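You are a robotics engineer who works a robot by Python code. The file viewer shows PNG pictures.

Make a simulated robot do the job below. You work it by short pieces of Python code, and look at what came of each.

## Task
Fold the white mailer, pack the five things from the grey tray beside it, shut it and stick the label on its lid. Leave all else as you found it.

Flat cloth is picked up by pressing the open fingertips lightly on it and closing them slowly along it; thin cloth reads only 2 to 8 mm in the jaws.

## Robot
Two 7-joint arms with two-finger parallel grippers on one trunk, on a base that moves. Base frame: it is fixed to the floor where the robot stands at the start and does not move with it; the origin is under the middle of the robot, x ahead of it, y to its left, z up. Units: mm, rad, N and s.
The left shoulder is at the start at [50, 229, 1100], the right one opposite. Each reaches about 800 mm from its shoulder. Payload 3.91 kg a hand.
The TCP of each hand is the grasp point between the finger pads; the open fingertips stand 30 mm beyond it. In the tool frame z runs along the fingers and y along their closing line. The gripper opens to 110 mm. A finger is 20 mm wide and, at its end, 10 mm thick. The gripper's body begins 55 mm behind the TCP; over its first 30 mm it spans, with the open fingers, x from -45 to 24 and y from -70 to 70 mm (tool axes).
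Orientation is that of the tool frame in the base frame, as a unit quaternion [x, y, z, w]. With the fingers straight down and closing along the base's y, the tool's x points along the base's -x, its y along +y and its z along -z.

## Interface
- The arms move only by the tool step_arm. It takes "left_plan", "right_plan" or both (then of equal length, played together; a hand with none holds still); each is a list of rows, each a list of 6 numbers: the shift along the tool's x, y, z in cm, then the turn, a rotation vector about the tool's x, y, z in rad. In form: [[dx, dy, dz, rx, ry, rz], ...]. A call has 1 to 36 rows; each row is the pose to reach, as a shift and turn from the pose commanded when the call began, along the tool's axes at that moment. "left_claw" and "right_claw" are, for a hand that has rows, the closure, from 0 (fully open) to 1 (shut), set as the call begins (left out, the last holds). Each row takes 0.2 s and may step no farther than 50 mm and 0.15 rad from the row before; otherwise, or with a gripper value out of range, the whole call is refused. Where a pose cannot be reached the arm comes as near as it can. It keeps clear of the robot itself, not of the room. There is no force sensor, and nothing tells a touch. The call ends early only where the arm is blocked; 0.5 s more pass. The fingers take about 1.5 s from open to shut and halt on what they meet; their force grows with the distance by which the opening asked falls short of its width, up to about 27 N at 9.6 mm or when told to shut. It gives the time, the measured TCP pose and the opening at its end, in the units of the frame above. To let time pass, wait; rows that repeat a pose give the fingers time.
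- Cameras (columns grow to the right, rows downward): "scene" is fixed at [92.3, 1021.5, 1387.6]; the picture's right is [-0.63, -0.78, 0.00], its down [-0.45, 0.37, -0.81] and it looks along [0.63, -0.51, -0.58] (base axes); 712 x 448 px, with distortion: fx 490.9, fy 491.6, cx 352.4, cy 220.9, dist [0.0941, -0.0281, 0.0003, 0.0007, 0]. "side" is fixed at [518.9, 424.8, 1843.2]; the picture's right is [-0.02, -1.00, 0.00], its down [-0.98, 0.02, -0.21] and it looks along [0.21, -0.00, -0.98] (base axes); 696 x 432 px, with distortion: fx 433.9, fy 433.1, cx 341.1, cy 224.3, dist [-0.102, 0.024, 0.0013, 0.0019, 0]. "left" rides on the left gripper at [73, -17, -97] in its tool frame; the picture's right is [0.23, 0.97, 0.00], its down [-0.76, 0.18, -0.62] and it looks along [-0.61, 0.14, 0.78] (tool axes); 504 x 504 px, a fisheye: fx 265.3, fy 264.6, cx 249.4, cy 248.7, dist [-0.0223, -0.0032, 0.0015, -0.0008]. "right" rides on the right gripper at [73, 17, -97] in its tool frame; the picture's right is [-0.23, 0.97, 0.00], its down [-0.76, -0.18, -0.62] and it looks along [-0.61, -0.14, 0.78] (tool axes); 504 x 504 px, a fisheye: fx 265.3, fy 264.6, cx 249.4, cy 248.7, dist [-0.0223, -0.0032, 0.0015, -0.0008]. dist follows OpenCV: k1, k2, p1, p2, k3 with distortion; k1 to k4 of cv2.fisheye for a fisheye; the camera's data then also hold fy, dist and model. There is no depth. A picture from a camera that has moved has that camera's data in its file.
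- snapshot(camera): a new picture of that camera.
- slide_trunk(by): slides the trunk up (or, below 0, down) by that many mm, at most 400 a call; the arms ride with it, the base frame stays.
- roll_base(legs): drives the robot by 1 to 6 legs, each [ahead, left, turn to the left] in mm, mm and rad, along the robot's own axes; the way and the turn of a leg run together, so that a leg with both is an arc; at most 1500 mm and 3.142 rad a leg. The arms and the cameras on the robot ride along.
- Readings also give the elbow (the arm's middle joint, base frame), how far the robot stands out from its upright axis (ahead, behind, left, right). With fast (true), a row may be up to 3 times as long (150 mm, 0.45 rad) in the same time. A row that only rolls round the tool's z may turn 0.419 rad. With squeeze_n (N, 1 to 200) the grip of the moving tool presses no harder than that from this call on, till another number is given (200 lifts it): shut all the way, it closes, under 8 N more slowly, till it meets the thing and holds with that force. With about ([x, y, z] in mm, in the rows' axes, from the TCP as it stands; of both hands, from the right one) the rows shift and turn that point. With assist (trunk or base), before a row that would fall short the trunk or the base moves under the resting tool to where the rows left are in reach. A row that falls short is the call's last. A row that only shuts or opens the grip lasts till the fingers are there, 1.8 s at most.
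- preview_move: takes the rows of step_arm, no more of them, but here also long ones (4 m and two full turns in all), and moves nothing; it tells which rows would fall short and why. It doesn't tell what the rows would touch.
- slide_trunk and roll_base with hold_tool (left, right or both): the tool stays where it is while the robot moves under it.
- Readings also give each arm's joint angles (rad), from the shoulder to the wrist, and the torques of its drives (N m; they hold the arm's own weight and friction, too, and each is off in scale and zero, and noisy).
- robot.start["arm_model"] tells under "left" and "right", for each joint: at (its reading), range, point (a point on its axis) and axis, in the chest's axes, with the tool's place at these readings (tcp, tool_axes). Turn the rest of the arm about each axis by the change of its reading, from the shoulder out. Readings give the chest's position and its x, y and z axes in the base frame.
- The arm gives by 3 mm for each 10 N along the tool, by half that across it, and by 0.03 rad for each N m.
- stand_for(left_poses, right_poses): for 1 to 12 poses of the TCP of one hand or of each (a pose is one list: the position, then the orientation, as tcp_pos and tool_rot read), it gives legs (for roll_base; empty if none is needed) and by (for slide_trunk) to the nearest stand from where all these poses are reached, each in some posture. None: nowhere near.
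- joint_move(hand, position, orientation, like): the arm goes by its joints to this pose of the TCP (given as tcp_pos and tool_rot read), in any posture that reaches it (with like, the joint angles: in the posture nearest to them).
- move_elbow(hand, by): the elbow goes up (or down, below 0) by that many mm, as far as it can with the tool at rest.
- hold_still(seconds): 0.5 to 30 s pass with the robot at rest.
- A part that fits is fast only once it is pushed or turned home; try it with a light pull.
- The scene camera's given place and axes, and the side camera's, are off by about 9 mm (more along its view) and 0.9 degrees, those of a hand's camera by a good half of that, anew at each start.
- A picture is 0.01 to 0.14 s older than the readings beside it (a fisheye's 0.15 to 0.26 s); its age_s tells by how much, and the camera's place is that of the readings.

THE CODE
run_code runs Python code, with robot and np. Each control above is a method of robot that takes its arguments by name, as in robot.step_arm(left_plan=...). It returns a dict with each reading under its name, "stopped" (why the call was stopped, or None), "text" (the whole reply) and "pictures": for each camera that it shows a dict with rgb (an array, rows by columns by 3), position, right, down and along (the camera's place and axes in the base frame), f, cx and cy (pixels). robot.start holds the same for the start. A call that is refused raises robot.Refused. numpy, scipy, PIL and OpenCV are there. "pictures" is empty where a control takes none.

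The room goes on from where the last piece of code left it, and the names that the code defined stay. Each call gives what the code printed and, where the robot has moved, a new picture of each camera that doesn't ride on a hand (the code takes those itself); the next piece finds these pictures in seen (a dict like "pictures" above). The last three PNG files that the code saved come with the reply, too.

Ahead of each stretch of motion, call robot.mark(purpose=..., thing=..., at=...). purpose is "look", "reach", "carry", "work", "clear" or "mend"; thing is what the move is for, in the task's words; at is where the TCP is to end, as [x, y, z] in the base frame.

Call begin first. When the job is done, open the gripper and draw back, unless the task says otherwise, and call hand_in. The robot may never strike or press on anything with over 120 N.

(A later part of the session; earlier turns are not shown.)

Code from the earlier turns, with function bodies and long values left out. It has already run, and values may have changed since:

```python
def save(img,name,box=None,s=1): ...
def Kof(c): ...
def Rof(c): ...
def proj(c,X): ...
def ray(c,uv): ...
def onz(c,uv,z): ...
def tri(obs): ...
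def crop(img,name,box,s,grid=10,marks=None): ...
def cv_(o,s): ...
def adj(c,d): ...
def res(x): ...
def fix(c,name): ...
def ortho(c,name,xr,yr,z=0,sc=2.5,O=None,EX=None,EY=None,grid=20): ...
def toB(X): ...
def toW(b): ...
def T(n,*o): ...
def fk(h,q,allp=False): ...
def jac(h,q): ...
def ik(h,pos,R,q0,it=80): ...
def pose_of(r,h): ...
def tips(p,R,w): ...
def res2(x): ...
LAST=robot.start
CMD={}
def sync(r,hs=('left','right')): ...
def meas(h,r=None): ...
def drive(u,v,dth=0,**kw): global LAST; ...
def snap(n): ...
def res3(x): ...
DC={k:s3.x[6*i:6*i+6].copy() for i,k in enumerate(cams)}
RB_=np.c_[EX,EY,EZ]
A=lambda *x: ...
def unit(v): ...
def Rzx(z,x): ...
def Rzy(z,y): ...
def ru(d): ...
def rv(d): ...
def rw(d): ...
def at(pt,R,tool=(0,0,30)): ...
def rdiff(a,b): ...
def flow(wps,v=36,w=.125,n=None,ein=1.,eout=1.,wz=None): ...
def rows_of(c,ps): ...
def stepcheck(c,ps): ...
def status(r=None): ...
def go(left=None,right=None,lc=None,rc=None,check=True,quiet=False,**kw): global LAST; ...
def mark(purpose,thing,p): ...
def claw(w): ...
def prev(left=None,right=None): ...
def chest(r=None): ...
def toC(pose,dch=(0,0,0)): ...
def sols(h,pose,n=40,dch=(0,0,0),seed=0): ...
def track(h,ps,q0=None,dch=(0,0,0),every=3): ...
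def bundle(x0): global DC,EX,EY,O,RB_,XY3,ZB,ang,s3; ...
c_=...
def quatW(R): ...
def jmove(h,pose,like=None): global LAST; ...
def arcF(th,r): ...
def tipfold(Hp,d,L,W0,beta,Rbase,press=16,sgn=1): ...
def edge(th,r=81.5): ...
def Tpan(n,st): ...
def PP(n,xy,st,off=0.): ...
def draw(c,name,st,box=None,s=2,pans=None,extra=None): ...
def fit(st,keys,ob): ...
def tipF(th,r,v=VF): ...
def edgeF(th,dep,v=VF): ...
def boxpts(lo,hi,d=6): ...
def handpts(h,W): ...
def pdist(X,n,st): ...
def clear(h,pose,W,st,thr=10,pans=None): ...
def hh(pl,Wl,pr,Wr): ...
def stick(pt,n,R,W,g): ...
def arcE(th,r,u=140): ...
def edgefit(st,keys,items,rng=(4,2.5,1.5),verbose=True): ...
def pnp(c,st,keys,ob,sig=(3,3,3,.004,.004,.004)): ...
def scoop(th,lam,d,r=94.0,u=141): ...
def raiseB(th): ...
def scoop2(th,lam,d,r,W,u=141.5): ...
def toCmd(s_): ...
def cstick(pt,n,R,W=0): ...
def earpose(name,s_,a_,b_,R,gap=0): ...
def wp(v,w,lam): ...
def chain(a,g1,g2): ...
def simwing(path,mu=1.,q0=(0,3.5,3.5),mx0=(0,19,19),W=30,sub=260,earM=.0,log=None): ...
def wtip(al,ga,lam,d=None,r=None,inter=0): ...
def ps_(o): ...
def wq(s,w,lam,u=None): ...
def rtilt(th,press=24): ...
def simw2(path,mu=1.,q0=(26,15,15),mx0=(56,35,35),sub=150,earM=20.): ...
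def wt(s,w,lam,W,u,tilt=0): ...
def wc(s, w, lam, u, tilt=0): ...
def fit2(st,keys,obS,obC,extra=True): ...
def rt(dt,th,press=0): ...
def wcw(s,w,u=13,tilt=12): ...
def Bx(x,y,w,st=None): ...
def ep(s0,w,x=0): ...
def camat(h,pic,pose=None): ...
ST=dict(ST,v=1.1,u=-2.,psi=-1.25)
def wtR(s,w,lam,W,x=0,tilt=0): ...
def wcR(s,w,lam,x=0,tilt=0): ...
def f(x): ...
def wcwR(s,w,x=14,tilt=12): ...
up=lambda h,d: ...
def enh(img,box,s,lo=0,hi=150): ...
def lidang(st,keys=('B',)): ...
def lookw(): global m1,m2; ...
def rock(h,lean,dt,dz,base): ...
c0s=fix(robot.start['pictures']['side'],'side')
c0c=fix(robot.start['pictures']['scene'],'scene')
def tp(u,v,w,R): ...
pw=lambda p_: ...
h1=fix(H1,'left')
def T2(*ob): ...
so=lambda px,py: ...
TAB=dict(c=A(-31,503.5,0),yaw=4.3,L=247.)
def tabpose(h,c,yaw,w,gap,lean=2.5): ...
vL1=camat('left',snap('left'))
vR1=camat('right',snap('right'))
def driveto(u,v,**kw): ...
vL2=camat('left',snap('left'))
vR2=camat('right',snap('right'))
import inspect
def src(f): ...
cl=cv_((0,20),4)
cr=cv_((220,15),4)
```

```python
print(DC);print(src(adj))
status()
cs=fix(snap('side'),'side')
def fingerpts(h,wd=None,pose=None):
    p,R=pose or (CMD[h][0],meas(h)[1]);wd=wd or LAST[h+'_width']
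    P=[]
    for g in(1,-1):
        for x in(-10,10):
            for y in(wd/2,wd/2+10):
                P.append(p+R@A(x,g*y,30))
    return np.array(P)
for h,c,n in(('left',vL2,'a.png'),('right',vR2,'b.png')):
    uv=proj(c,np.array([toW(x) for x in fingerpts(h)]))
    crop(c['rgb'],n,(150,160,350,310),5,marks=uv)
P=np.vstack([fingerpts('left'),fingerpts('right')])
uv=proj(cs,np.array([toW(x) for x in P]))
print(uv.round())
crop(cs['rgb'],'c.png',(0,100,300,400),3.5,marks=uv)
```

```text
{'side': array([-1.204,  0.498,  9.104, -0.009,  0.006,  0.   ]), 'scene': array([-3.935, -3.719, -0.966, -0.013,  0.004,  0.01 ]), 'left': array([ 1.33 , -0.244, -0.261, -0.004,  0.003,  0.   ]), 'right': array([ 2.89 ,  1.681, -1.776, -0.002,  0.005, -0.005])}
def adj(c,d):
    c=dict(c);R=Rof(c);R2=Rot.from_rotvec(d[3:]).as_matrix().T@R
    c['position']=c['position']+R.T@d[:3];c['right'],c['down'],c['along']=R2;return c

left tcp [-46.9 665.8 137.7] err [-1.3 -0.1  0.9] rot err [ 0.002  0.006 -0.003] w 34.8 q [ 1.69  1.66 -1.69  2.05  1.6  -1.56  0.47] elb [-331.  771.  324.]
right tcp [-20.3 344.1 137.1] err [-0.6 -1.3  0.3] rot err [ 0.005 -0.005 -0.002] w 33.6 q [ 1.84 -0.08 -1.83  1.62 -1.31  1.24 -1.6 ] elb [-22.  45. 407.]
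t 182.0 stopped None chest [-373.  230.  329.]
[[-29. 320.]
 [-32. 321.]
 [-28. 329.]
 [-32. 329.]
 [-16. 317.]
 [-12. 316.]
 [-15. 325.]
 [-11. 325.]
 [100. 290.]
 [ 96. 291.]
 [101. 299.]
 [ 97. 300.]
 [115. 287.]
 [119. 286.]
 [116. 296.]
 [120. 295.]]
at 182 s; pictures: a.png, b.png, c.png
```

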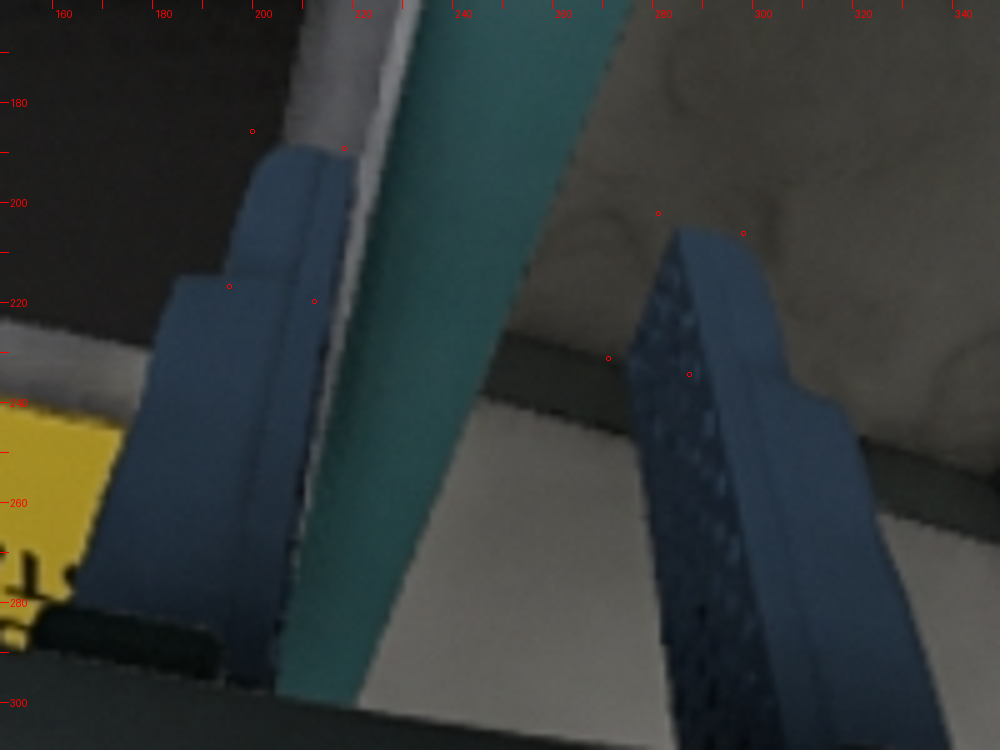

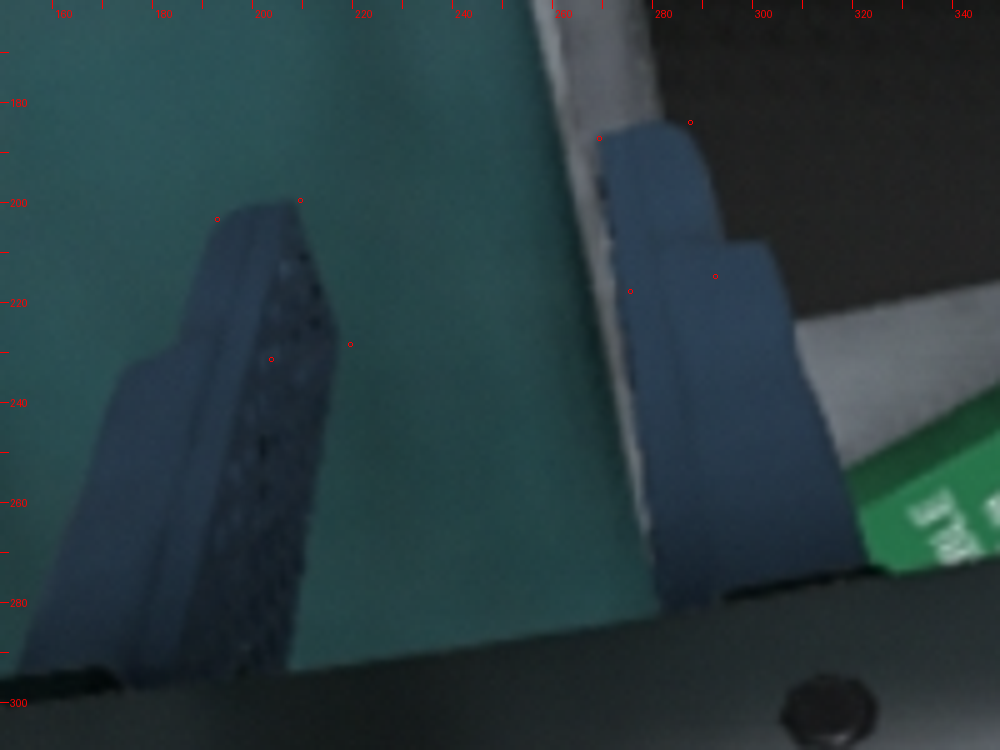

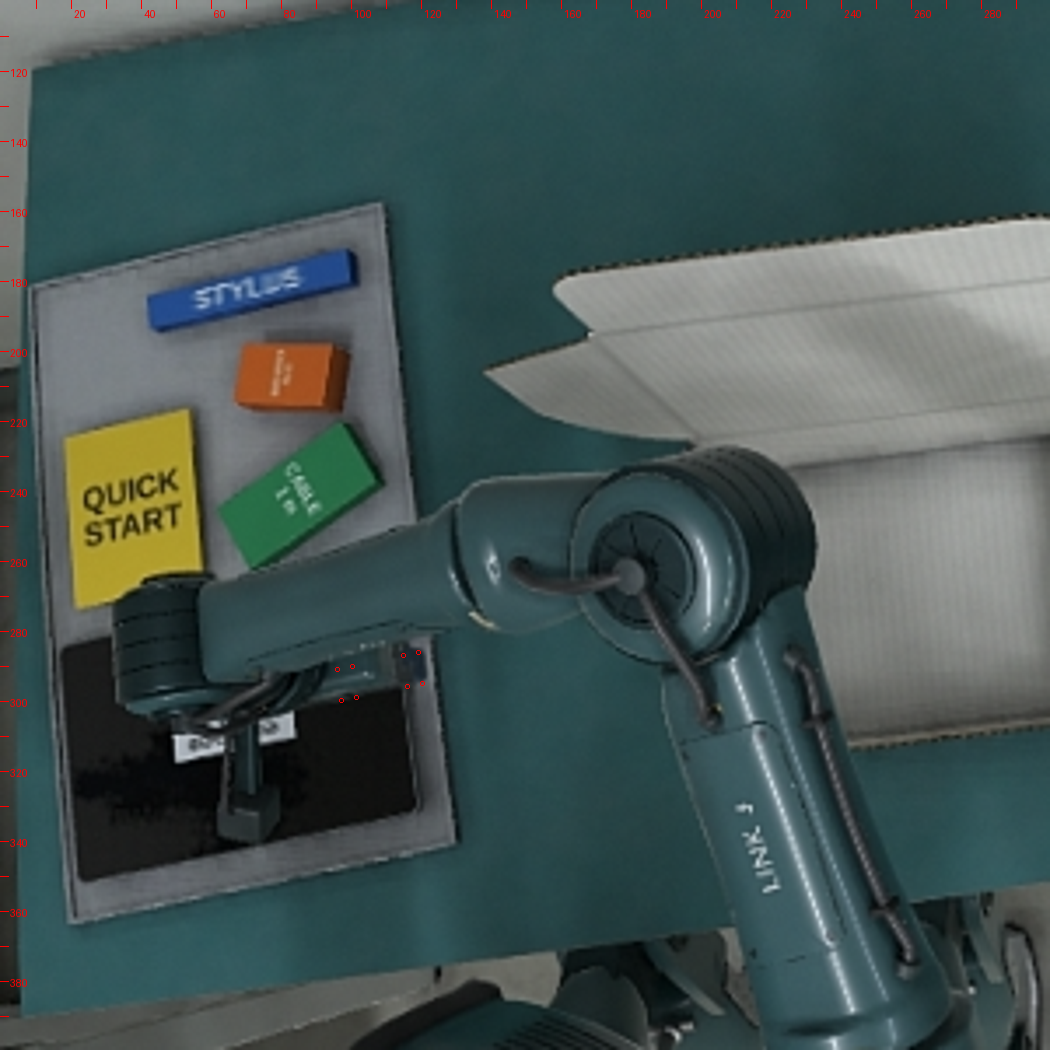

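```python
def tp(c,X): return proj(c,np.array([toW(np.array(x,float)) for x in np.atleast_2d(X)]))
cor=[(-122,628,20),(-104,372,20),(58,383,20),(41,637,20)]
for n in['vL1','vR1','cs1','cc1','c0s','c0c','h1','c_']:
    c=globals()[n]
    try: print(n,toB(c['position']).round(),tp(c,cor).round().tolist())
    except Exception as e: print(n,e)
save(vL1['rgb'],'a.png',s=2);save(vR1['rgb'],'b.png',s=2);save(c0c['rgb'],'c.png',s=1.6)
```

```text
vL1 [-195.  415.  235.] [[421.0, 228.0], [181.0, 163.0], [170.0, 288.0], [355.0, 320.0]]
vR1 [-173.  121.  237.] [[552.0, 146.0], [472.0, 143.0], [449.0, 252.0], [532.0, 225.0]]
cs1 [-140. -155. 1056.] [[20.0, 352.0], [118.0, 331.0], [110.0, 265.0], [15.0, 286.0]]
cc1 [-486.  491.  613.] [[-43.0, 655.0], [198.0, 436.0], [128.0, 368.0], [-99.0, 529.0]]
c0s [-140. -155. 1056.] [[20.0, 352.0], [118.0, 331.0], [110.0, 265.0], [15.0, 286.0]]
c0c [-486.  491.  613.] [[-43.0, 655.0], [198.0, 436.0], [128.0, 368.0], [-99.0, 529.0]]
h1 [-83. 185. 134.] [[465.0, 131.0], [391.0, 89.0], [330.0, 248.0], [425.0, 215.0]]
c_ [-203.  461.  341.] [[357.0, 168.0], [163.0, 137.0], [164.0, 239.0], [321.0, 259.0]]
at 182 s; pictures: a.png, b.png, c.png
```

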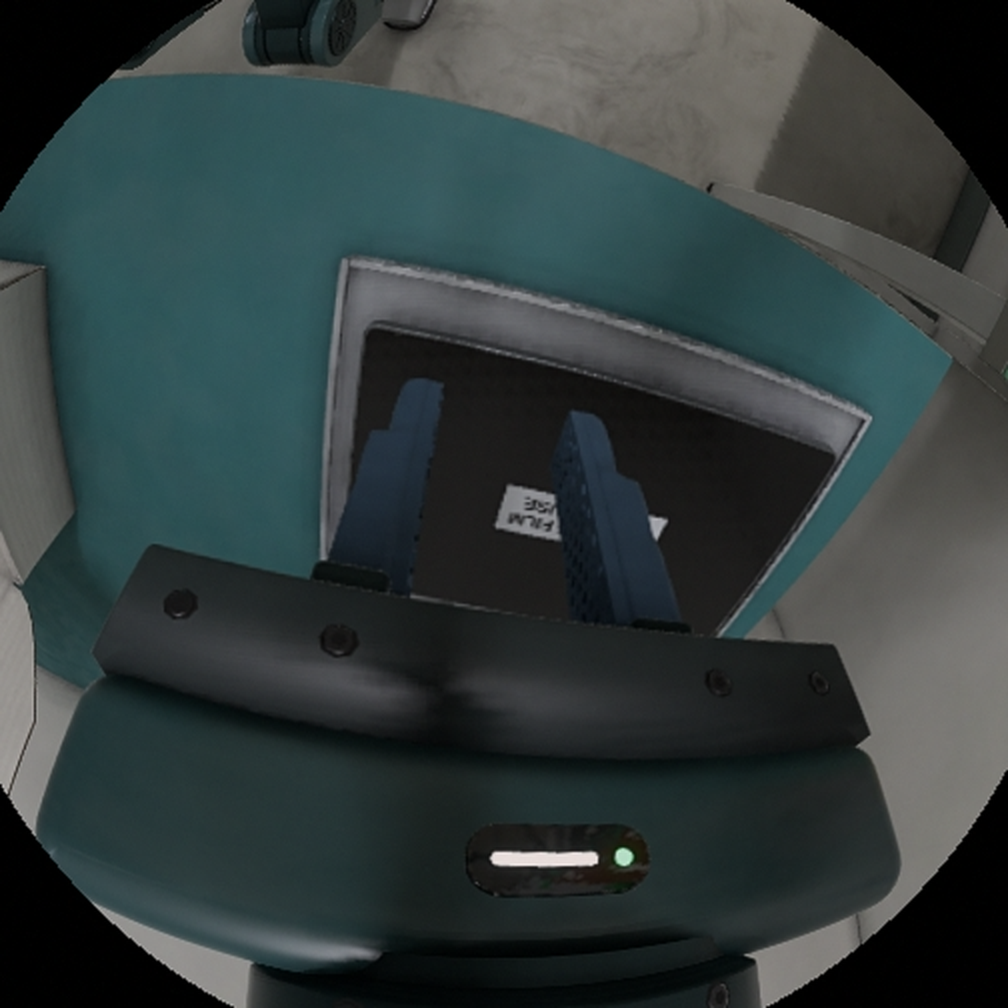

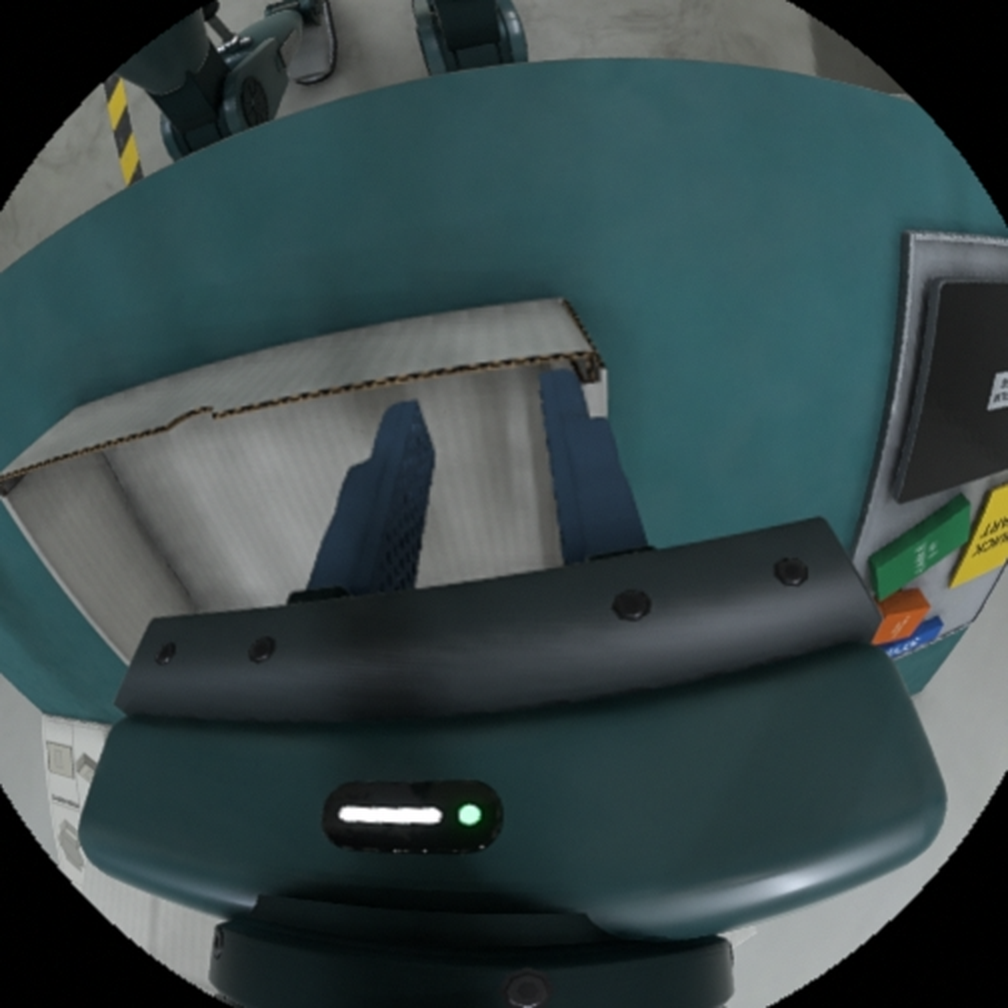

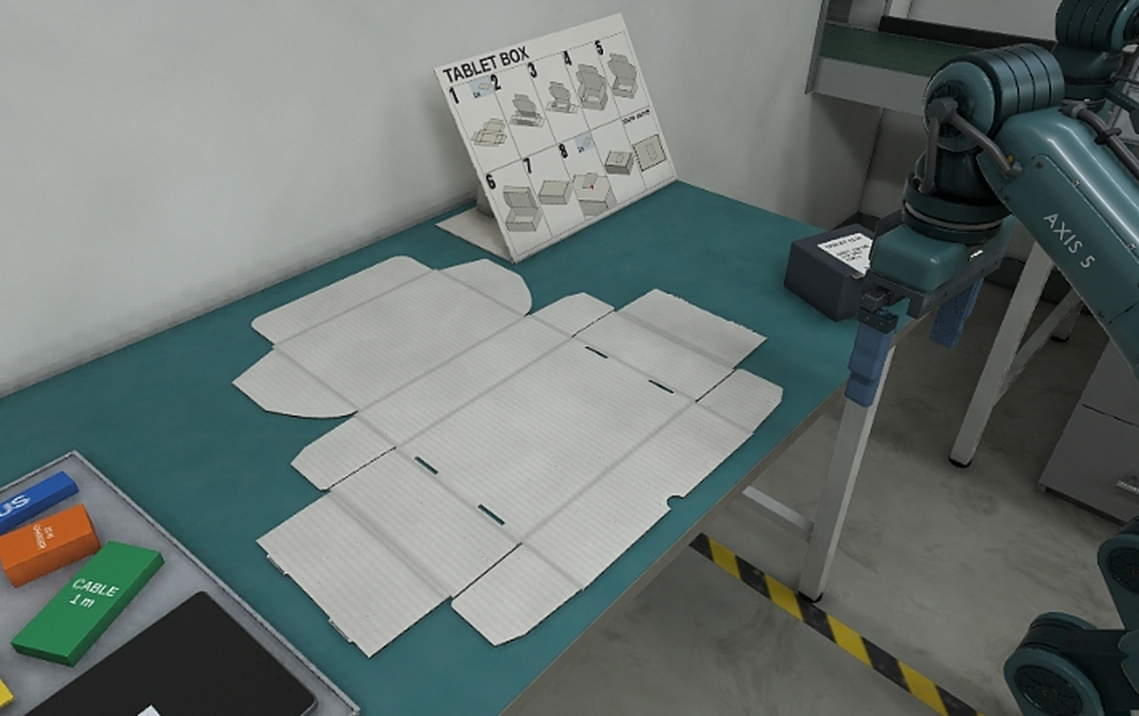

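```python
def ecrop(c,name,box,s,lo=0,hi=140,marks=None):
    im=np.clip((c['rgb'].astype(float)-lo)/(hi-lo)*255,0,255).astype(np.uint8)
    crop(im,name,box,s,marks=marks)
ecrop(vR1,'a.png',(425,105,504,275),6)
ecrop(h1,'b.png',(290,50,490,270),5)
ecrop(vL1,'c.png',(150,115,450,330),4)
```

```text
at 182 s; pictures: a.png, b.png, c.png
```

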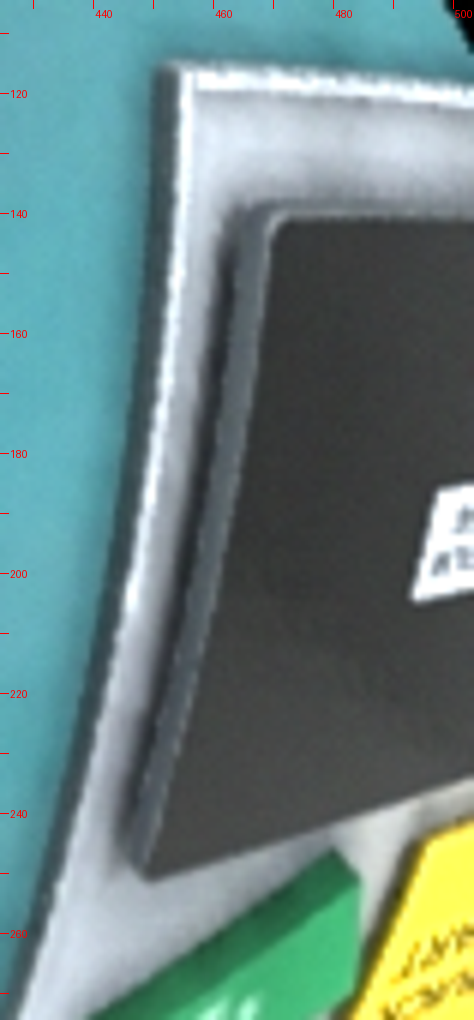

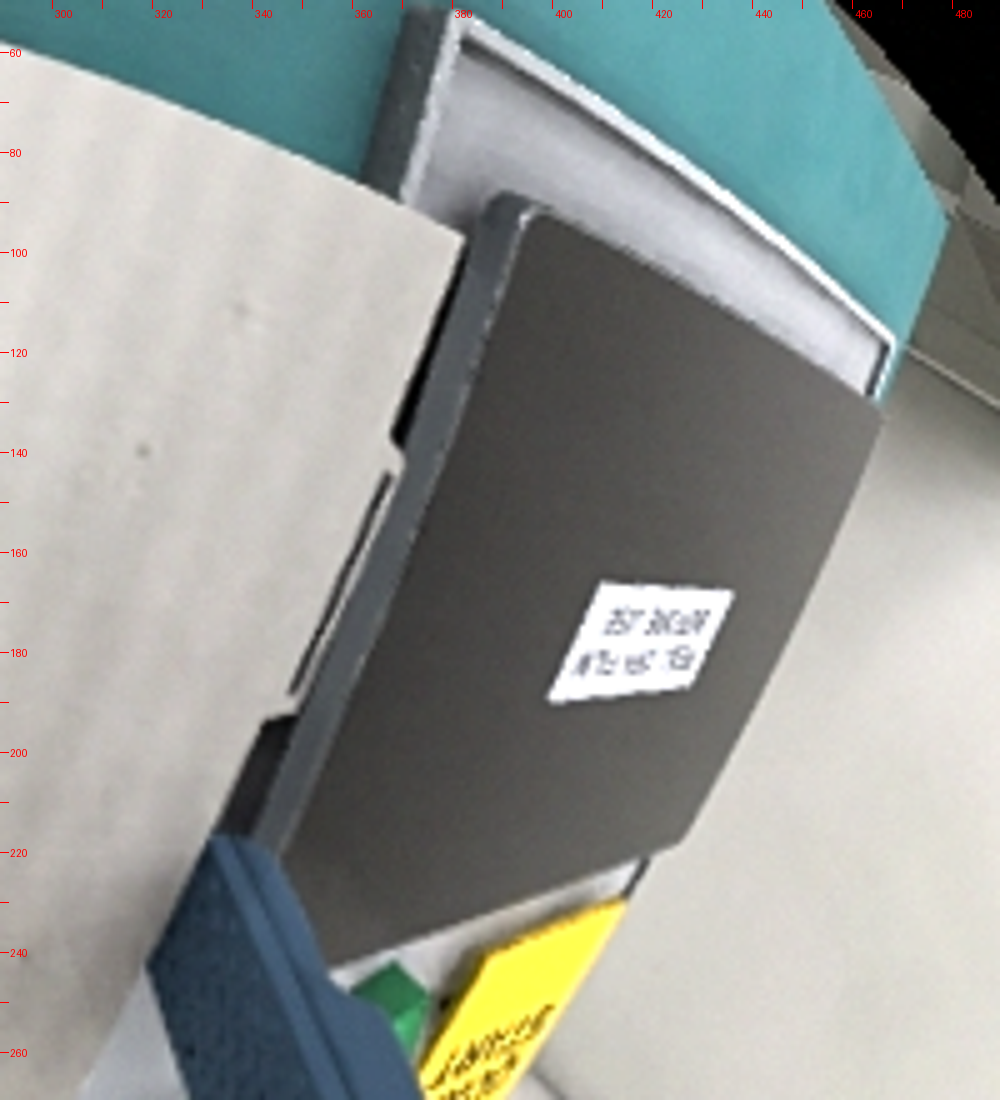

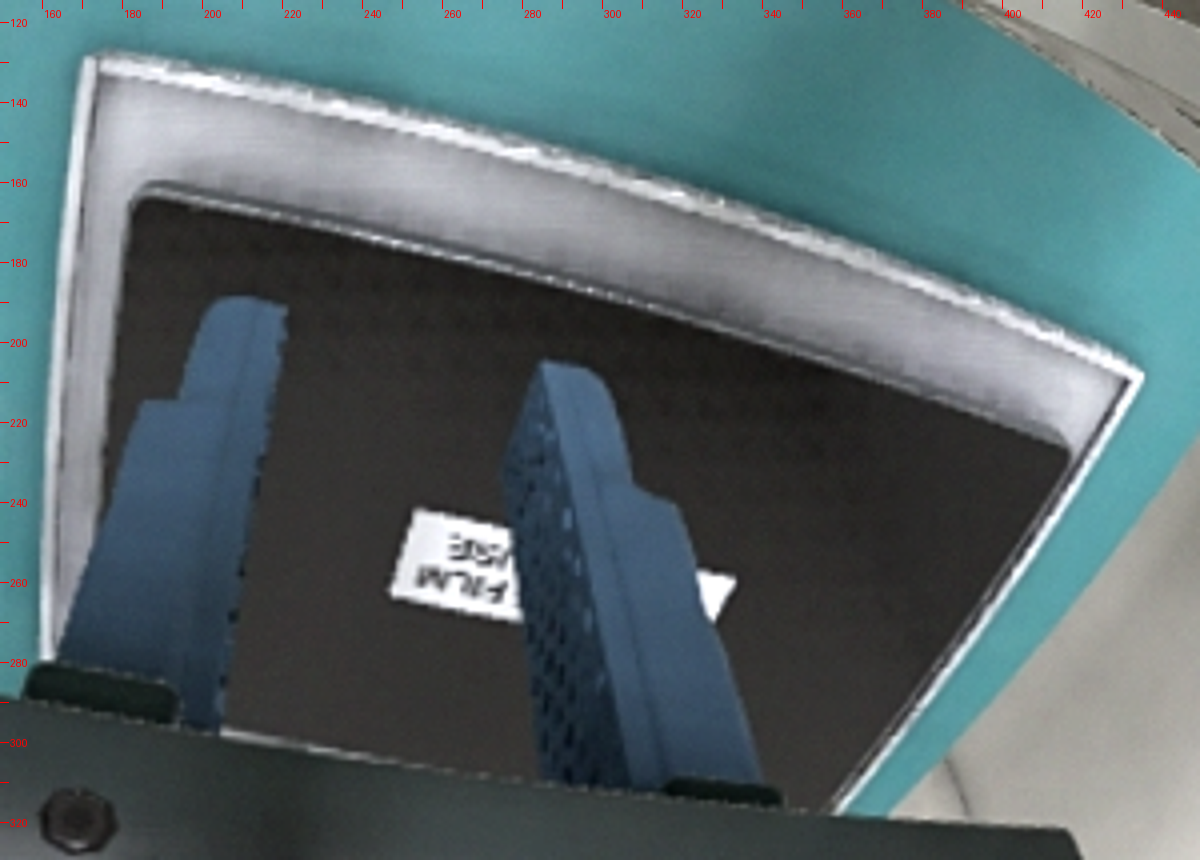

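```python
ecrop(c0s,'a.png',(0,265,140,375),7.5,hi=200)
ecrop(c0c,'b.png',(0,270,240,448),4.5,hi=200)
ecrop(c_,'c.png',(140,100,380,280),4.5)
```

```text
at 182 s; pictures: a.png, b.png, c.png
```

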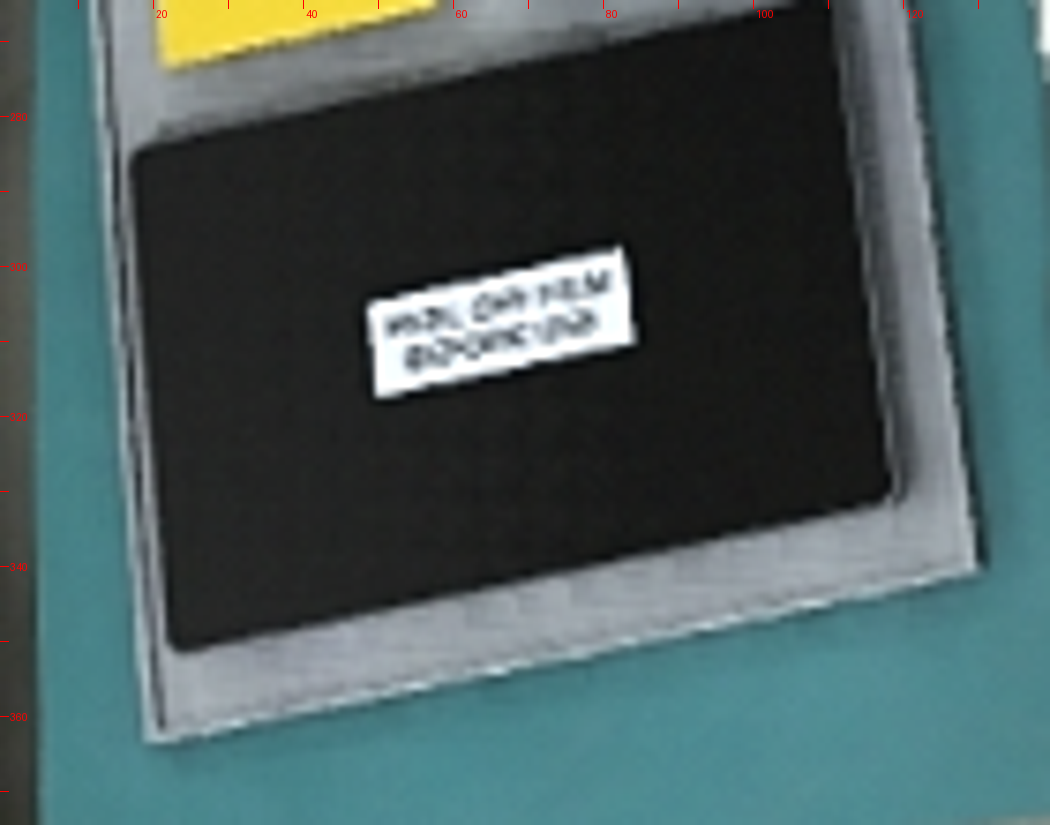

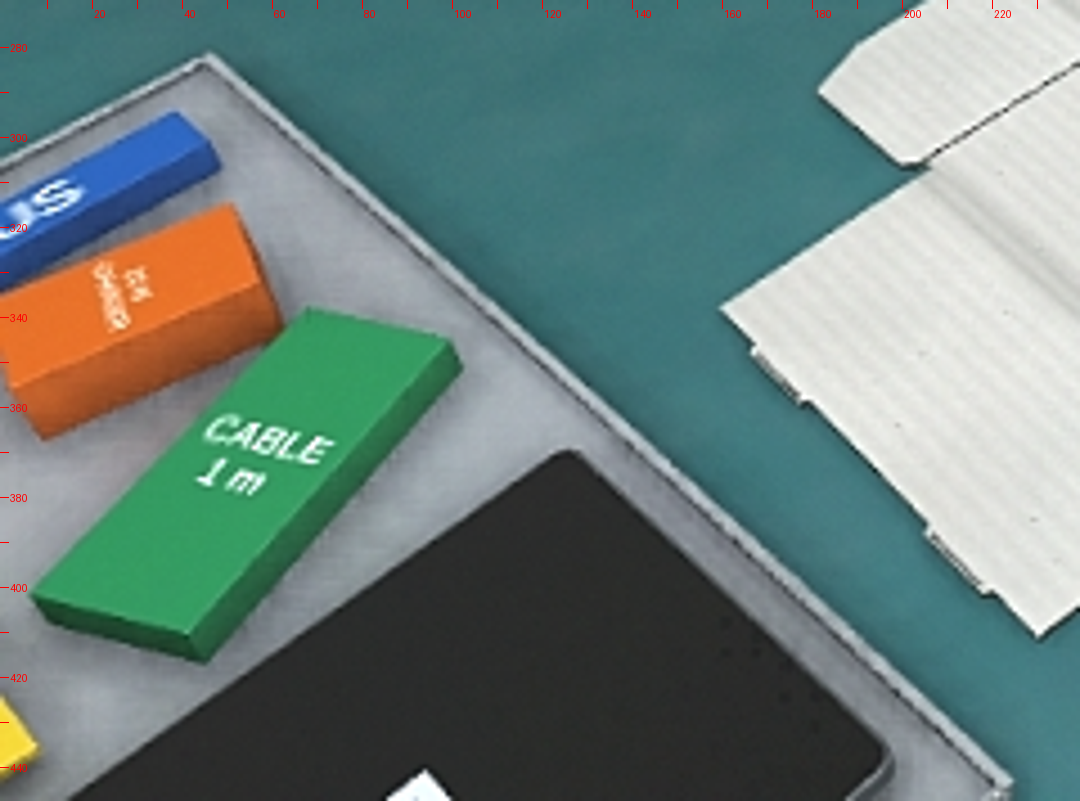

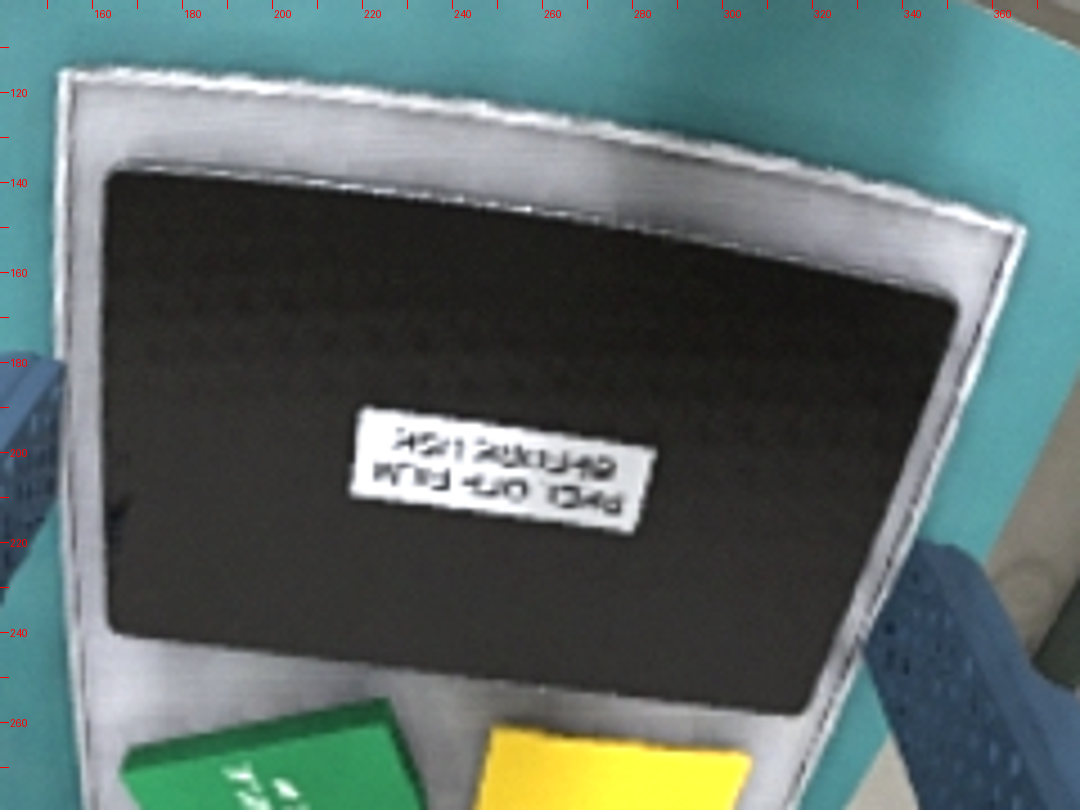

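```python
from scipy.optimize import least_squares
ch=cv_((290,50),5);cL1=cv_((150,115),4);cR1=cv_((425,105),6);cS=cv_((0,265),7.5);cC=cv_((0,270),4.5);cQ=cv_((140,100),4.5)
OB={'vL2':{'S1':cl(216,408),'S2':cl(513,428),'S3':cl(503,552),'S4':cl(220,518),'TFL':cl(1064,83),'CB':cl(306,833),'Q1':cl(421,843)},
'vR2':{'S1':cr(566,427),'S2':cr(869,417),'S3':cr(866,526),'S4':cr(575,553),'TFR':cr(26,80),'Q1':cr(738,828),'Q2':cr(967,783),'CB':cr(635,862)},
'h1':{'S1':ch(601,581),'S2':ch(735,591),'S3':ch(691,686),'S4':ch(548,702),'TFL':ch(897,335),'TFR':ch(447,10),'Q1':ch(484,955),'Q2':ch(625,897)},
'vL1':{'S1':cL1(415,508),'S2':cL1(736,577),'S4':cL1(390,596),'TFR':cL1(84,55),'TFL':cL1(1143,374)},
'vR1':{'S1':cR1(438,488),'S4':cR1(412,601),'TFR':cR1(180,68)},
'c0s':{'S1':cS(636,343),'S2':cS(376,399),'S3':cS(366,302),'S4':cS(622,246),'TFR':cS(977,571),'TFL':cS(145,745),'Q2':cS(163,72),'Q1':cS(438,7)},
'c0c':{'S4':cC(427,769),'TFR':cC(1016,783),'CB':cC(190,636)},
'c_':{'S1':cQ(360,406),'S2':cQ(656,447),'S3':cQ(632,535),'S4':cQ(349,495),'TFR':cQ(60,69),'TFL':cQ(1026,229),'Q1':cQ(492,728),'Q2':cQ(751,755),'CB':cQ(387,718)}}
names=sorted({k for o in OB.values() for k in o});cams=list(OB)
X0=np.array([toB(tri([(globals()[c],OB[c][k]) for c in cams if k in OB[c]])[0]) for k in names])
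for k,x in zip(names,X0):print(k,x.round(1))
def BA(sig):
    def res(z):
        X=z[:3*len(names)].reshape(-1,3);D=z[3*len(names):].reshape(-1,6);out=[]
        for c,d in zip(cams,D):
            cc=adj(globals()[c],d)
            for k,uv in OB[c].items(): out+=list((tp(cc,X[names.index(k)])[0]-uv)/.4)
            out+=list(d/np.repeat(sig[c],3))
        return np.array(out)
    s=least_squares(res,np.r_[X0.ravel(),np.zeros(6*len(cams))],x_scale=np.r_[np.ones(X0.size),np.tile([1,1,1,.005,.005,.005],len(cams))])
    X=s.x[:X0.size].reshape(-1,3);D=s.x[X0.size:].reshape(-1,6)
    C=np.linalg.inv(s.jac.T@s.jac);sd=np.sqrt(np.diag(C))[:X0.size].reshape(-1,3)
    for k,x,e in zip(names,X,sd):print(k,x.round(1),e.round(1))
    for c,d in zip(cams,D):print(c,d[:3].round(1),d[3:].round(4))
    print('cost',s.cost);return X,{c:adj(globals()[c],d) for c,d in zip(cams,D)}
sig={c:(1.5,.005) for c in cams};sig['c0s']=(3,.003);sig['c0c']=(3,.004);sig['c_']=(3,.008);sig['h1']=(2,.007)
XB,CB=BA(sig)
```

```text
CB [ 81.8 487.2  16.1]
Q1 [ 77.6 525.7  14.5]
Q2 [ 67.6 620.8  18.4]
S1 [-43.1 457.4  19.2]
S2 [-49.4 547.5  20.6]
S3 [-18.7 549.4  21.3]
S4 [-12.2 460.   19.3]
TFL [-149.3  639.2   11.6]
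TFR [-129.7  352.3    7.9]
CB [ 81.8 488.8  17.2] [1.3 1.  1.4]
Q1 [ 79.1 527.6  11.8] [1.2 1.1 1.4]
Q2 [ 71.6 627.8  12.4] [1.4 1.5 1.7]
S1 [-42.4 458.7  17.7] [0.9 0.9 1.2]
S2 [-48.8 549.4  17.8] [1.  1.  1.3]
S3 [-18.3 551.3  18.6] [1.  1.  1.3]
S4 [-11.5 461.4  17.9] [1.  0.9 1.2]
TFL [-149.7  641.5    7.3] [1.  1.3 1.6]
TFR [-129.3  353.1    6.1] [0.9 0.9 1.1]
vL2 [-1.5  0.2  0.9] [ 0.007  0.004 -0.002]
vR2 [ 1.1  1.4 -0.5] [0.    0.    0.001]
h1 [-1.9 -2.8  0.2] [-0.001 -0.008 -0.004]
vL1 [-0.4 -0.4 -0.4] [ 0.001  0.003 -0.002]
vR1 [ 0.8  0.8 -0.1] [-0.001  0.001  0.003]
c0s [-0.7  0.6 -0.2] [-0.    -0.     0.001]
c0c [ 0.7 -0.1 -1.7] [ 0.    -0.002  0.001]
c_ [ 2.1 -2.7 -1.7] [-0.01   0.003 -0.002]
cost 31.196476198582197
at 182 s; pictures: none, as the robot has not moved
```

```python
def onw(c,uv,w): return toB(onz(c,uv,toW(A(0,0,w))[2]))
def loc(P,c=(-31,504),yaw=4.0): return (rw(-yaw)@(np.array(P)-A(c[0],c[1],0)))[:2].round(1)
w=18
print('left  vL2',[loc(onw(CB['vL2'],cl(*p),w)) for p in[(937,185),(880,420),(828,665)]])
print('right vR2',[loc(onw(CB['vR2'],cr(*p),w)) for p in[(149,185),(203,420),(249,665)]])
print('right vL1',[loc(onw(CB['vL1'],cL1(*p),w)) for p in[(127,225),(112,380),(103,480)]])
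print('c_ L/R',[loc(onw(CB['c_'],cQ(*p),w)) for p in[(105,200),(103,400),(106,610),(954,325),(878,540),(815,690)]])
print('c_ F/B',[loc(onw(CB['c_'],cQ(*p),w)) for p in[(140,170),(900,292),(140,637),(770,714)]])
print('side L/R',[loc(onw(CB['c0s'],cS(*p),w)) for p in[(133,175),(168,630),(833,30),(888,470)]])
print('front',[loc(onw(CB['vL2'],cl(*p),w)) for p in[(900,160),(560,127)]],[loc(onw(CB['vR2'],cr(*p),w)) for p in[(185,160),(560,132)]])
print('back',[loc(onw(CB['vL2'],cl(*p),w)) for p in[(80,703),(715,838)]],[loc(onw(CB['vR2'],cr(*p),w)) for p in[(360,835),(1005,718)]])
print('tray',[loc(XB[names.index(k)]) for k in('TFL','TFR')])
# side face in h1 : top edge (490,320), lower edge (445,310)
def onv(c,uv,y,cen=(-31,504),yaw=4.):
    o=rw(-yaw)@(toB(c['position'])-A(*cen,0));d=rw(-yaw)@RB_.T@ray(c,uv);return (o+d*(y-o[1])/d[1]).round(1)
for y in(-126,-127):
    print(y,[onv(CB['h1'],ch(*p),y) for p in[(492,320),(446,310),(383,620),(342,600)]],[onv(CB['vR1'],cR1(*p),y) for p in[(256,370),(226,366),(205,660),(178,655)]])
```

```text
left  vL2 [array([-80. , 127.6]), array([-28.9, 127.7]), array([ 28.9, 127.4])]
right vR2 [array([ -78.9, -125.6]), array([ -26.9, -125.1]), array([  31.3, -125.1])]
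right vL1 [array([ -74.2, -125.4]), array([ -32.9, -124.7]), array([  -2.3, -124.6])]
c_ L/R [array([ -72.4, -124.6]), array([  -7. , -124.4]), array([  74.8, -125.4]), array([-74.9, 127.4]), array([  4.7, 128.6]), array([ 70.7, 127.8])]
c_ F/B [array([ -82.3, -114.6]), array([-81.1, 106.9]), array([  85. , -113.3]), array([ 84.4, 114.6])]
side L/R [array([ 76.1, 125.8]), array([-74.6, 126.3]), array([  72.7, -124. ]), array([ -72. , -124.5])]
front [array([-83.8, 119.4]), array([-83.6,  47.6])] [array([ -82.9, -117.6]), array([-83.1, -37.7])]
back [array([  83. , -119.9]), array([ 82.8, 106.4])] [array([  83.9, -103.8]), array([ 84. , 123.1])]
tray [array([-108.8,  145.4]), array([-108.6, -143.6])]
-126 [array([ -62.2, -126. ,   18. ]), array([ -60.4, -126. ,    9.2]), array([  -6.3, -126. ,   18. ]), array([  -5.1, -126. ,    8.7])] [array([ -50.2, -126. ,   18.6]), array([ -46.8, -126. ,    9.4]), array([  18.2, -126. ,   19.7]), array([  22.7, -126. ,   10.6])]
-127 [array([ -62.3, -127. ,   18.6]), array([ -60.5, -127. ,    9.9]), array([  -6.7, -127. ,   18.6]), array([  -5.5, -127. ,    9.4])] [array([ -50.6, -127. ,   19.5]), array([ -47.3, -127. ,   10.3]), array([  17.4, -127. ,   20.6]), array([  22. , -127. ,   11.6])]
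at 182 s; pictures: none, as the robot has not moved
```

```python
TAB.update(c=A(-30.7,505.2,0),yaw=4.0,L=252.6)
c0=TAB['c'][:2]
pl={h:flow([CMD[h],tabpose(h,c0,4.0,40,5),tabpose(h,c0,4.0,13,3.5),tabpose(h,c0,4.0,8.2,2)],v=24,eout=2)+[tabpose(h,c0,4.0,8,g) for g in(-1,-4,-6)] for h in('left','right')}
print([len(p) for p in pl.values()])
# whole carry, for a check only
def carry(h,cb,yb):
    return [tabpose(h,c0,4.,8,-6),tabpose(h,c0,4.,40,-6),tabpose(h,(-29,480),3.6,100,-6),tabpose(h,(-24,400),2.8,116,-6),tabpose(h,(cb[0]-8,60),yb+.3,116,-6),tabpose(h,cb,yb,108,-6)]
cb=Bx(6,0,0)[:2]
prev(*[pl[h]+flow(carry(h,cb,-1.25),v=30)+flow([tabpose(h,cb,-1.25,108,-6),tabpose(h,cb,-1.25,6,-6)]) for h in('left','right')])
mark('reach','tablet',pl['left'][-1][0])
go(pl['left'],pl['right'])
vL3=camat('left',snap('left'));vR3=camat('right',snap('right'))
save(np.hstack([vL3['rgb'],vR3['rgb']]),'a.png',s=1.6)
```

```text
[9, 9]
left 35 rows; step [29.334  0.006] | right 35 rows; step [29.279  0.006] | every row is in reach
left 9 rows; step [24.548  0.005] | right 9 rows; step [24.514  0.005] | every row is in reach
left tcp [-42.3 659.   37.3] err [-1.2  5.6  0.5] rot err [0.014 0.004 0.005] w 32.6 q [ 1.49  1.58 -1.84  2.    1.45 -1.24  0.51] elb [-306.  772.  321.]
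right tcp [-17.7 350.8  36.8] err [ 2.6 -6.2  0. ] rot err [-0.008 -0.006  0.001] w 31.4 q [ 1.66 -0.16 -1.99  1.52 -1.46  1.11 -1.57] elb [-18.  70. 347.]
t 184.2 stopped None chest [-373.  230.  329.]
at 184 s; pictures: scene, side, a.png
```

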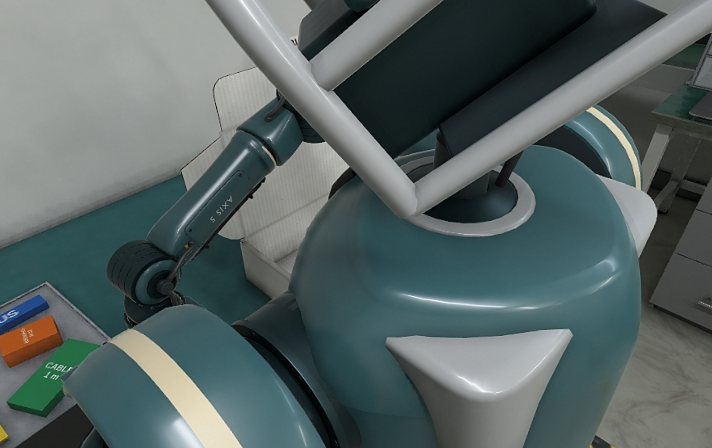

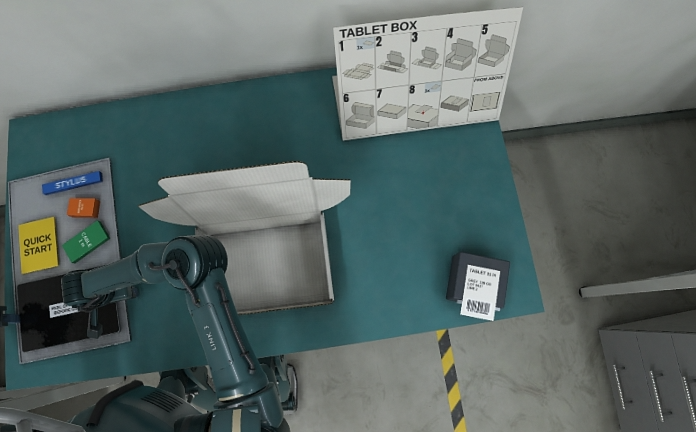

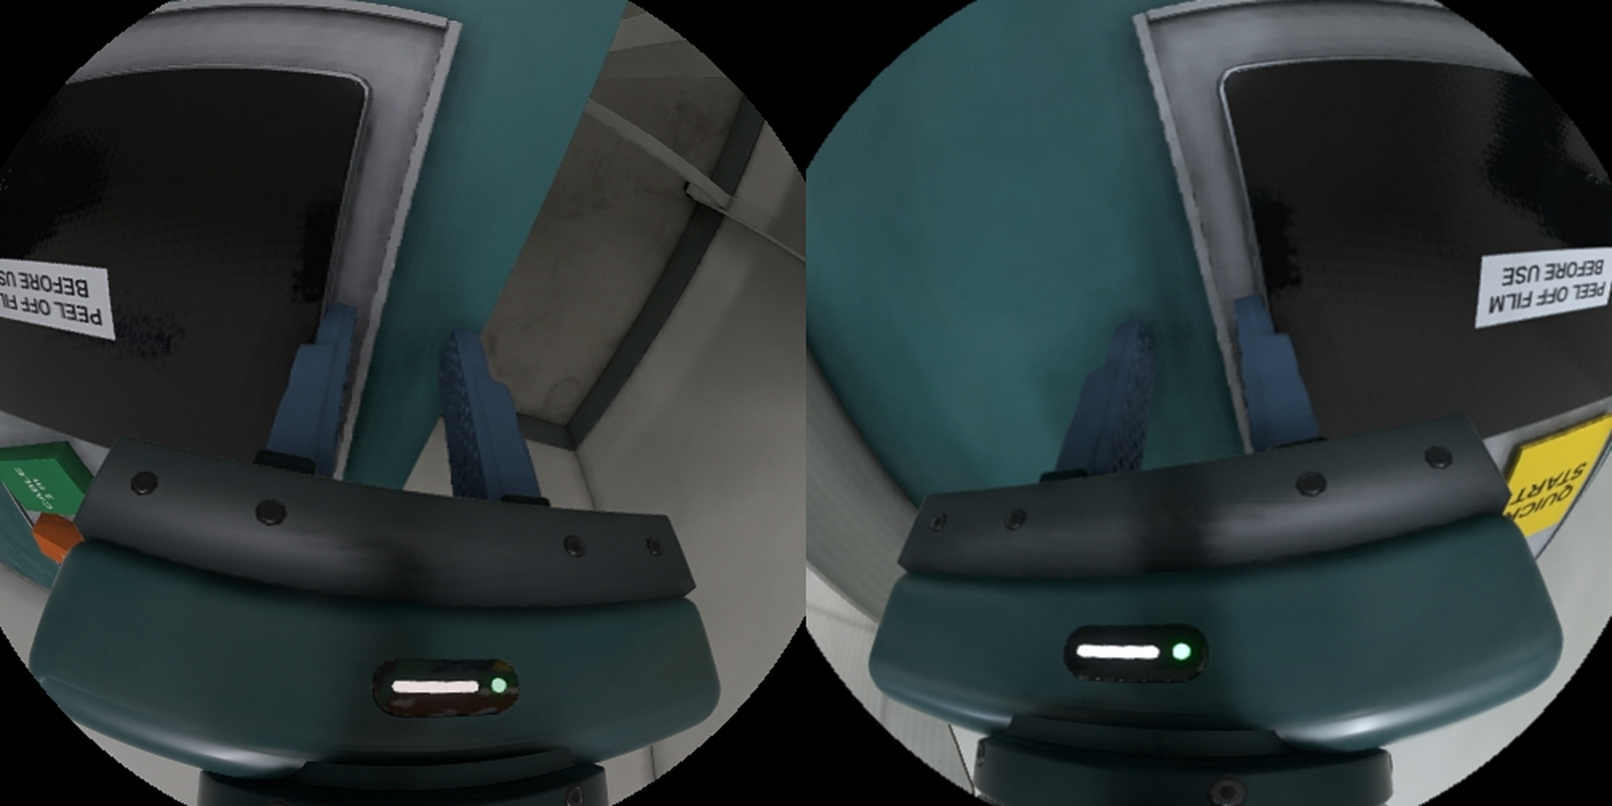

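```python
pl={h:flow([CMD[h],tabpose(h,c0,4.,50,-6)],v=16,ein=1.5,eout=.6) for h in('left','right')}
mark('carry','tablet',tabpose('left',cb,-1.25,6,-6)[0])
go(pl['left'],pl['right'])
vL4=camat('left',snap('left'));vR4=camat('right',snap('right'))
save(np.hstack([vL4['rgb'],vR4['rgb']]),'a.png',s=1.6)
```

```text
left 4 rows; step [15.304  0.   ] | right 4 rows; step [15.304  0.   ] | every row is in reach
left tcp [-42.7 658.4  77.8] err [-1.7  5.  -1. ] rot err [0.014 0.006 0.007] w 32.5 q [ 1.54  1.62 -1.75  2.04  1.5  -1.38  0.5 ] elb [-316.  767.  324.]
right tcp [-19.1 353.6  76.7] err [ 1.3 -3.4 -2.1] rot err [-0.016 -0.008 -0.001] w 31.4 q [ 1.73 -0.14 -1.92  1.56 -1.4   1.18 -1.57] elb [-21.  64. 369.]
t 185.4 stopped None chest [-373.  231.  330.]
at 185 s; pictures: scene, side, a.png
```

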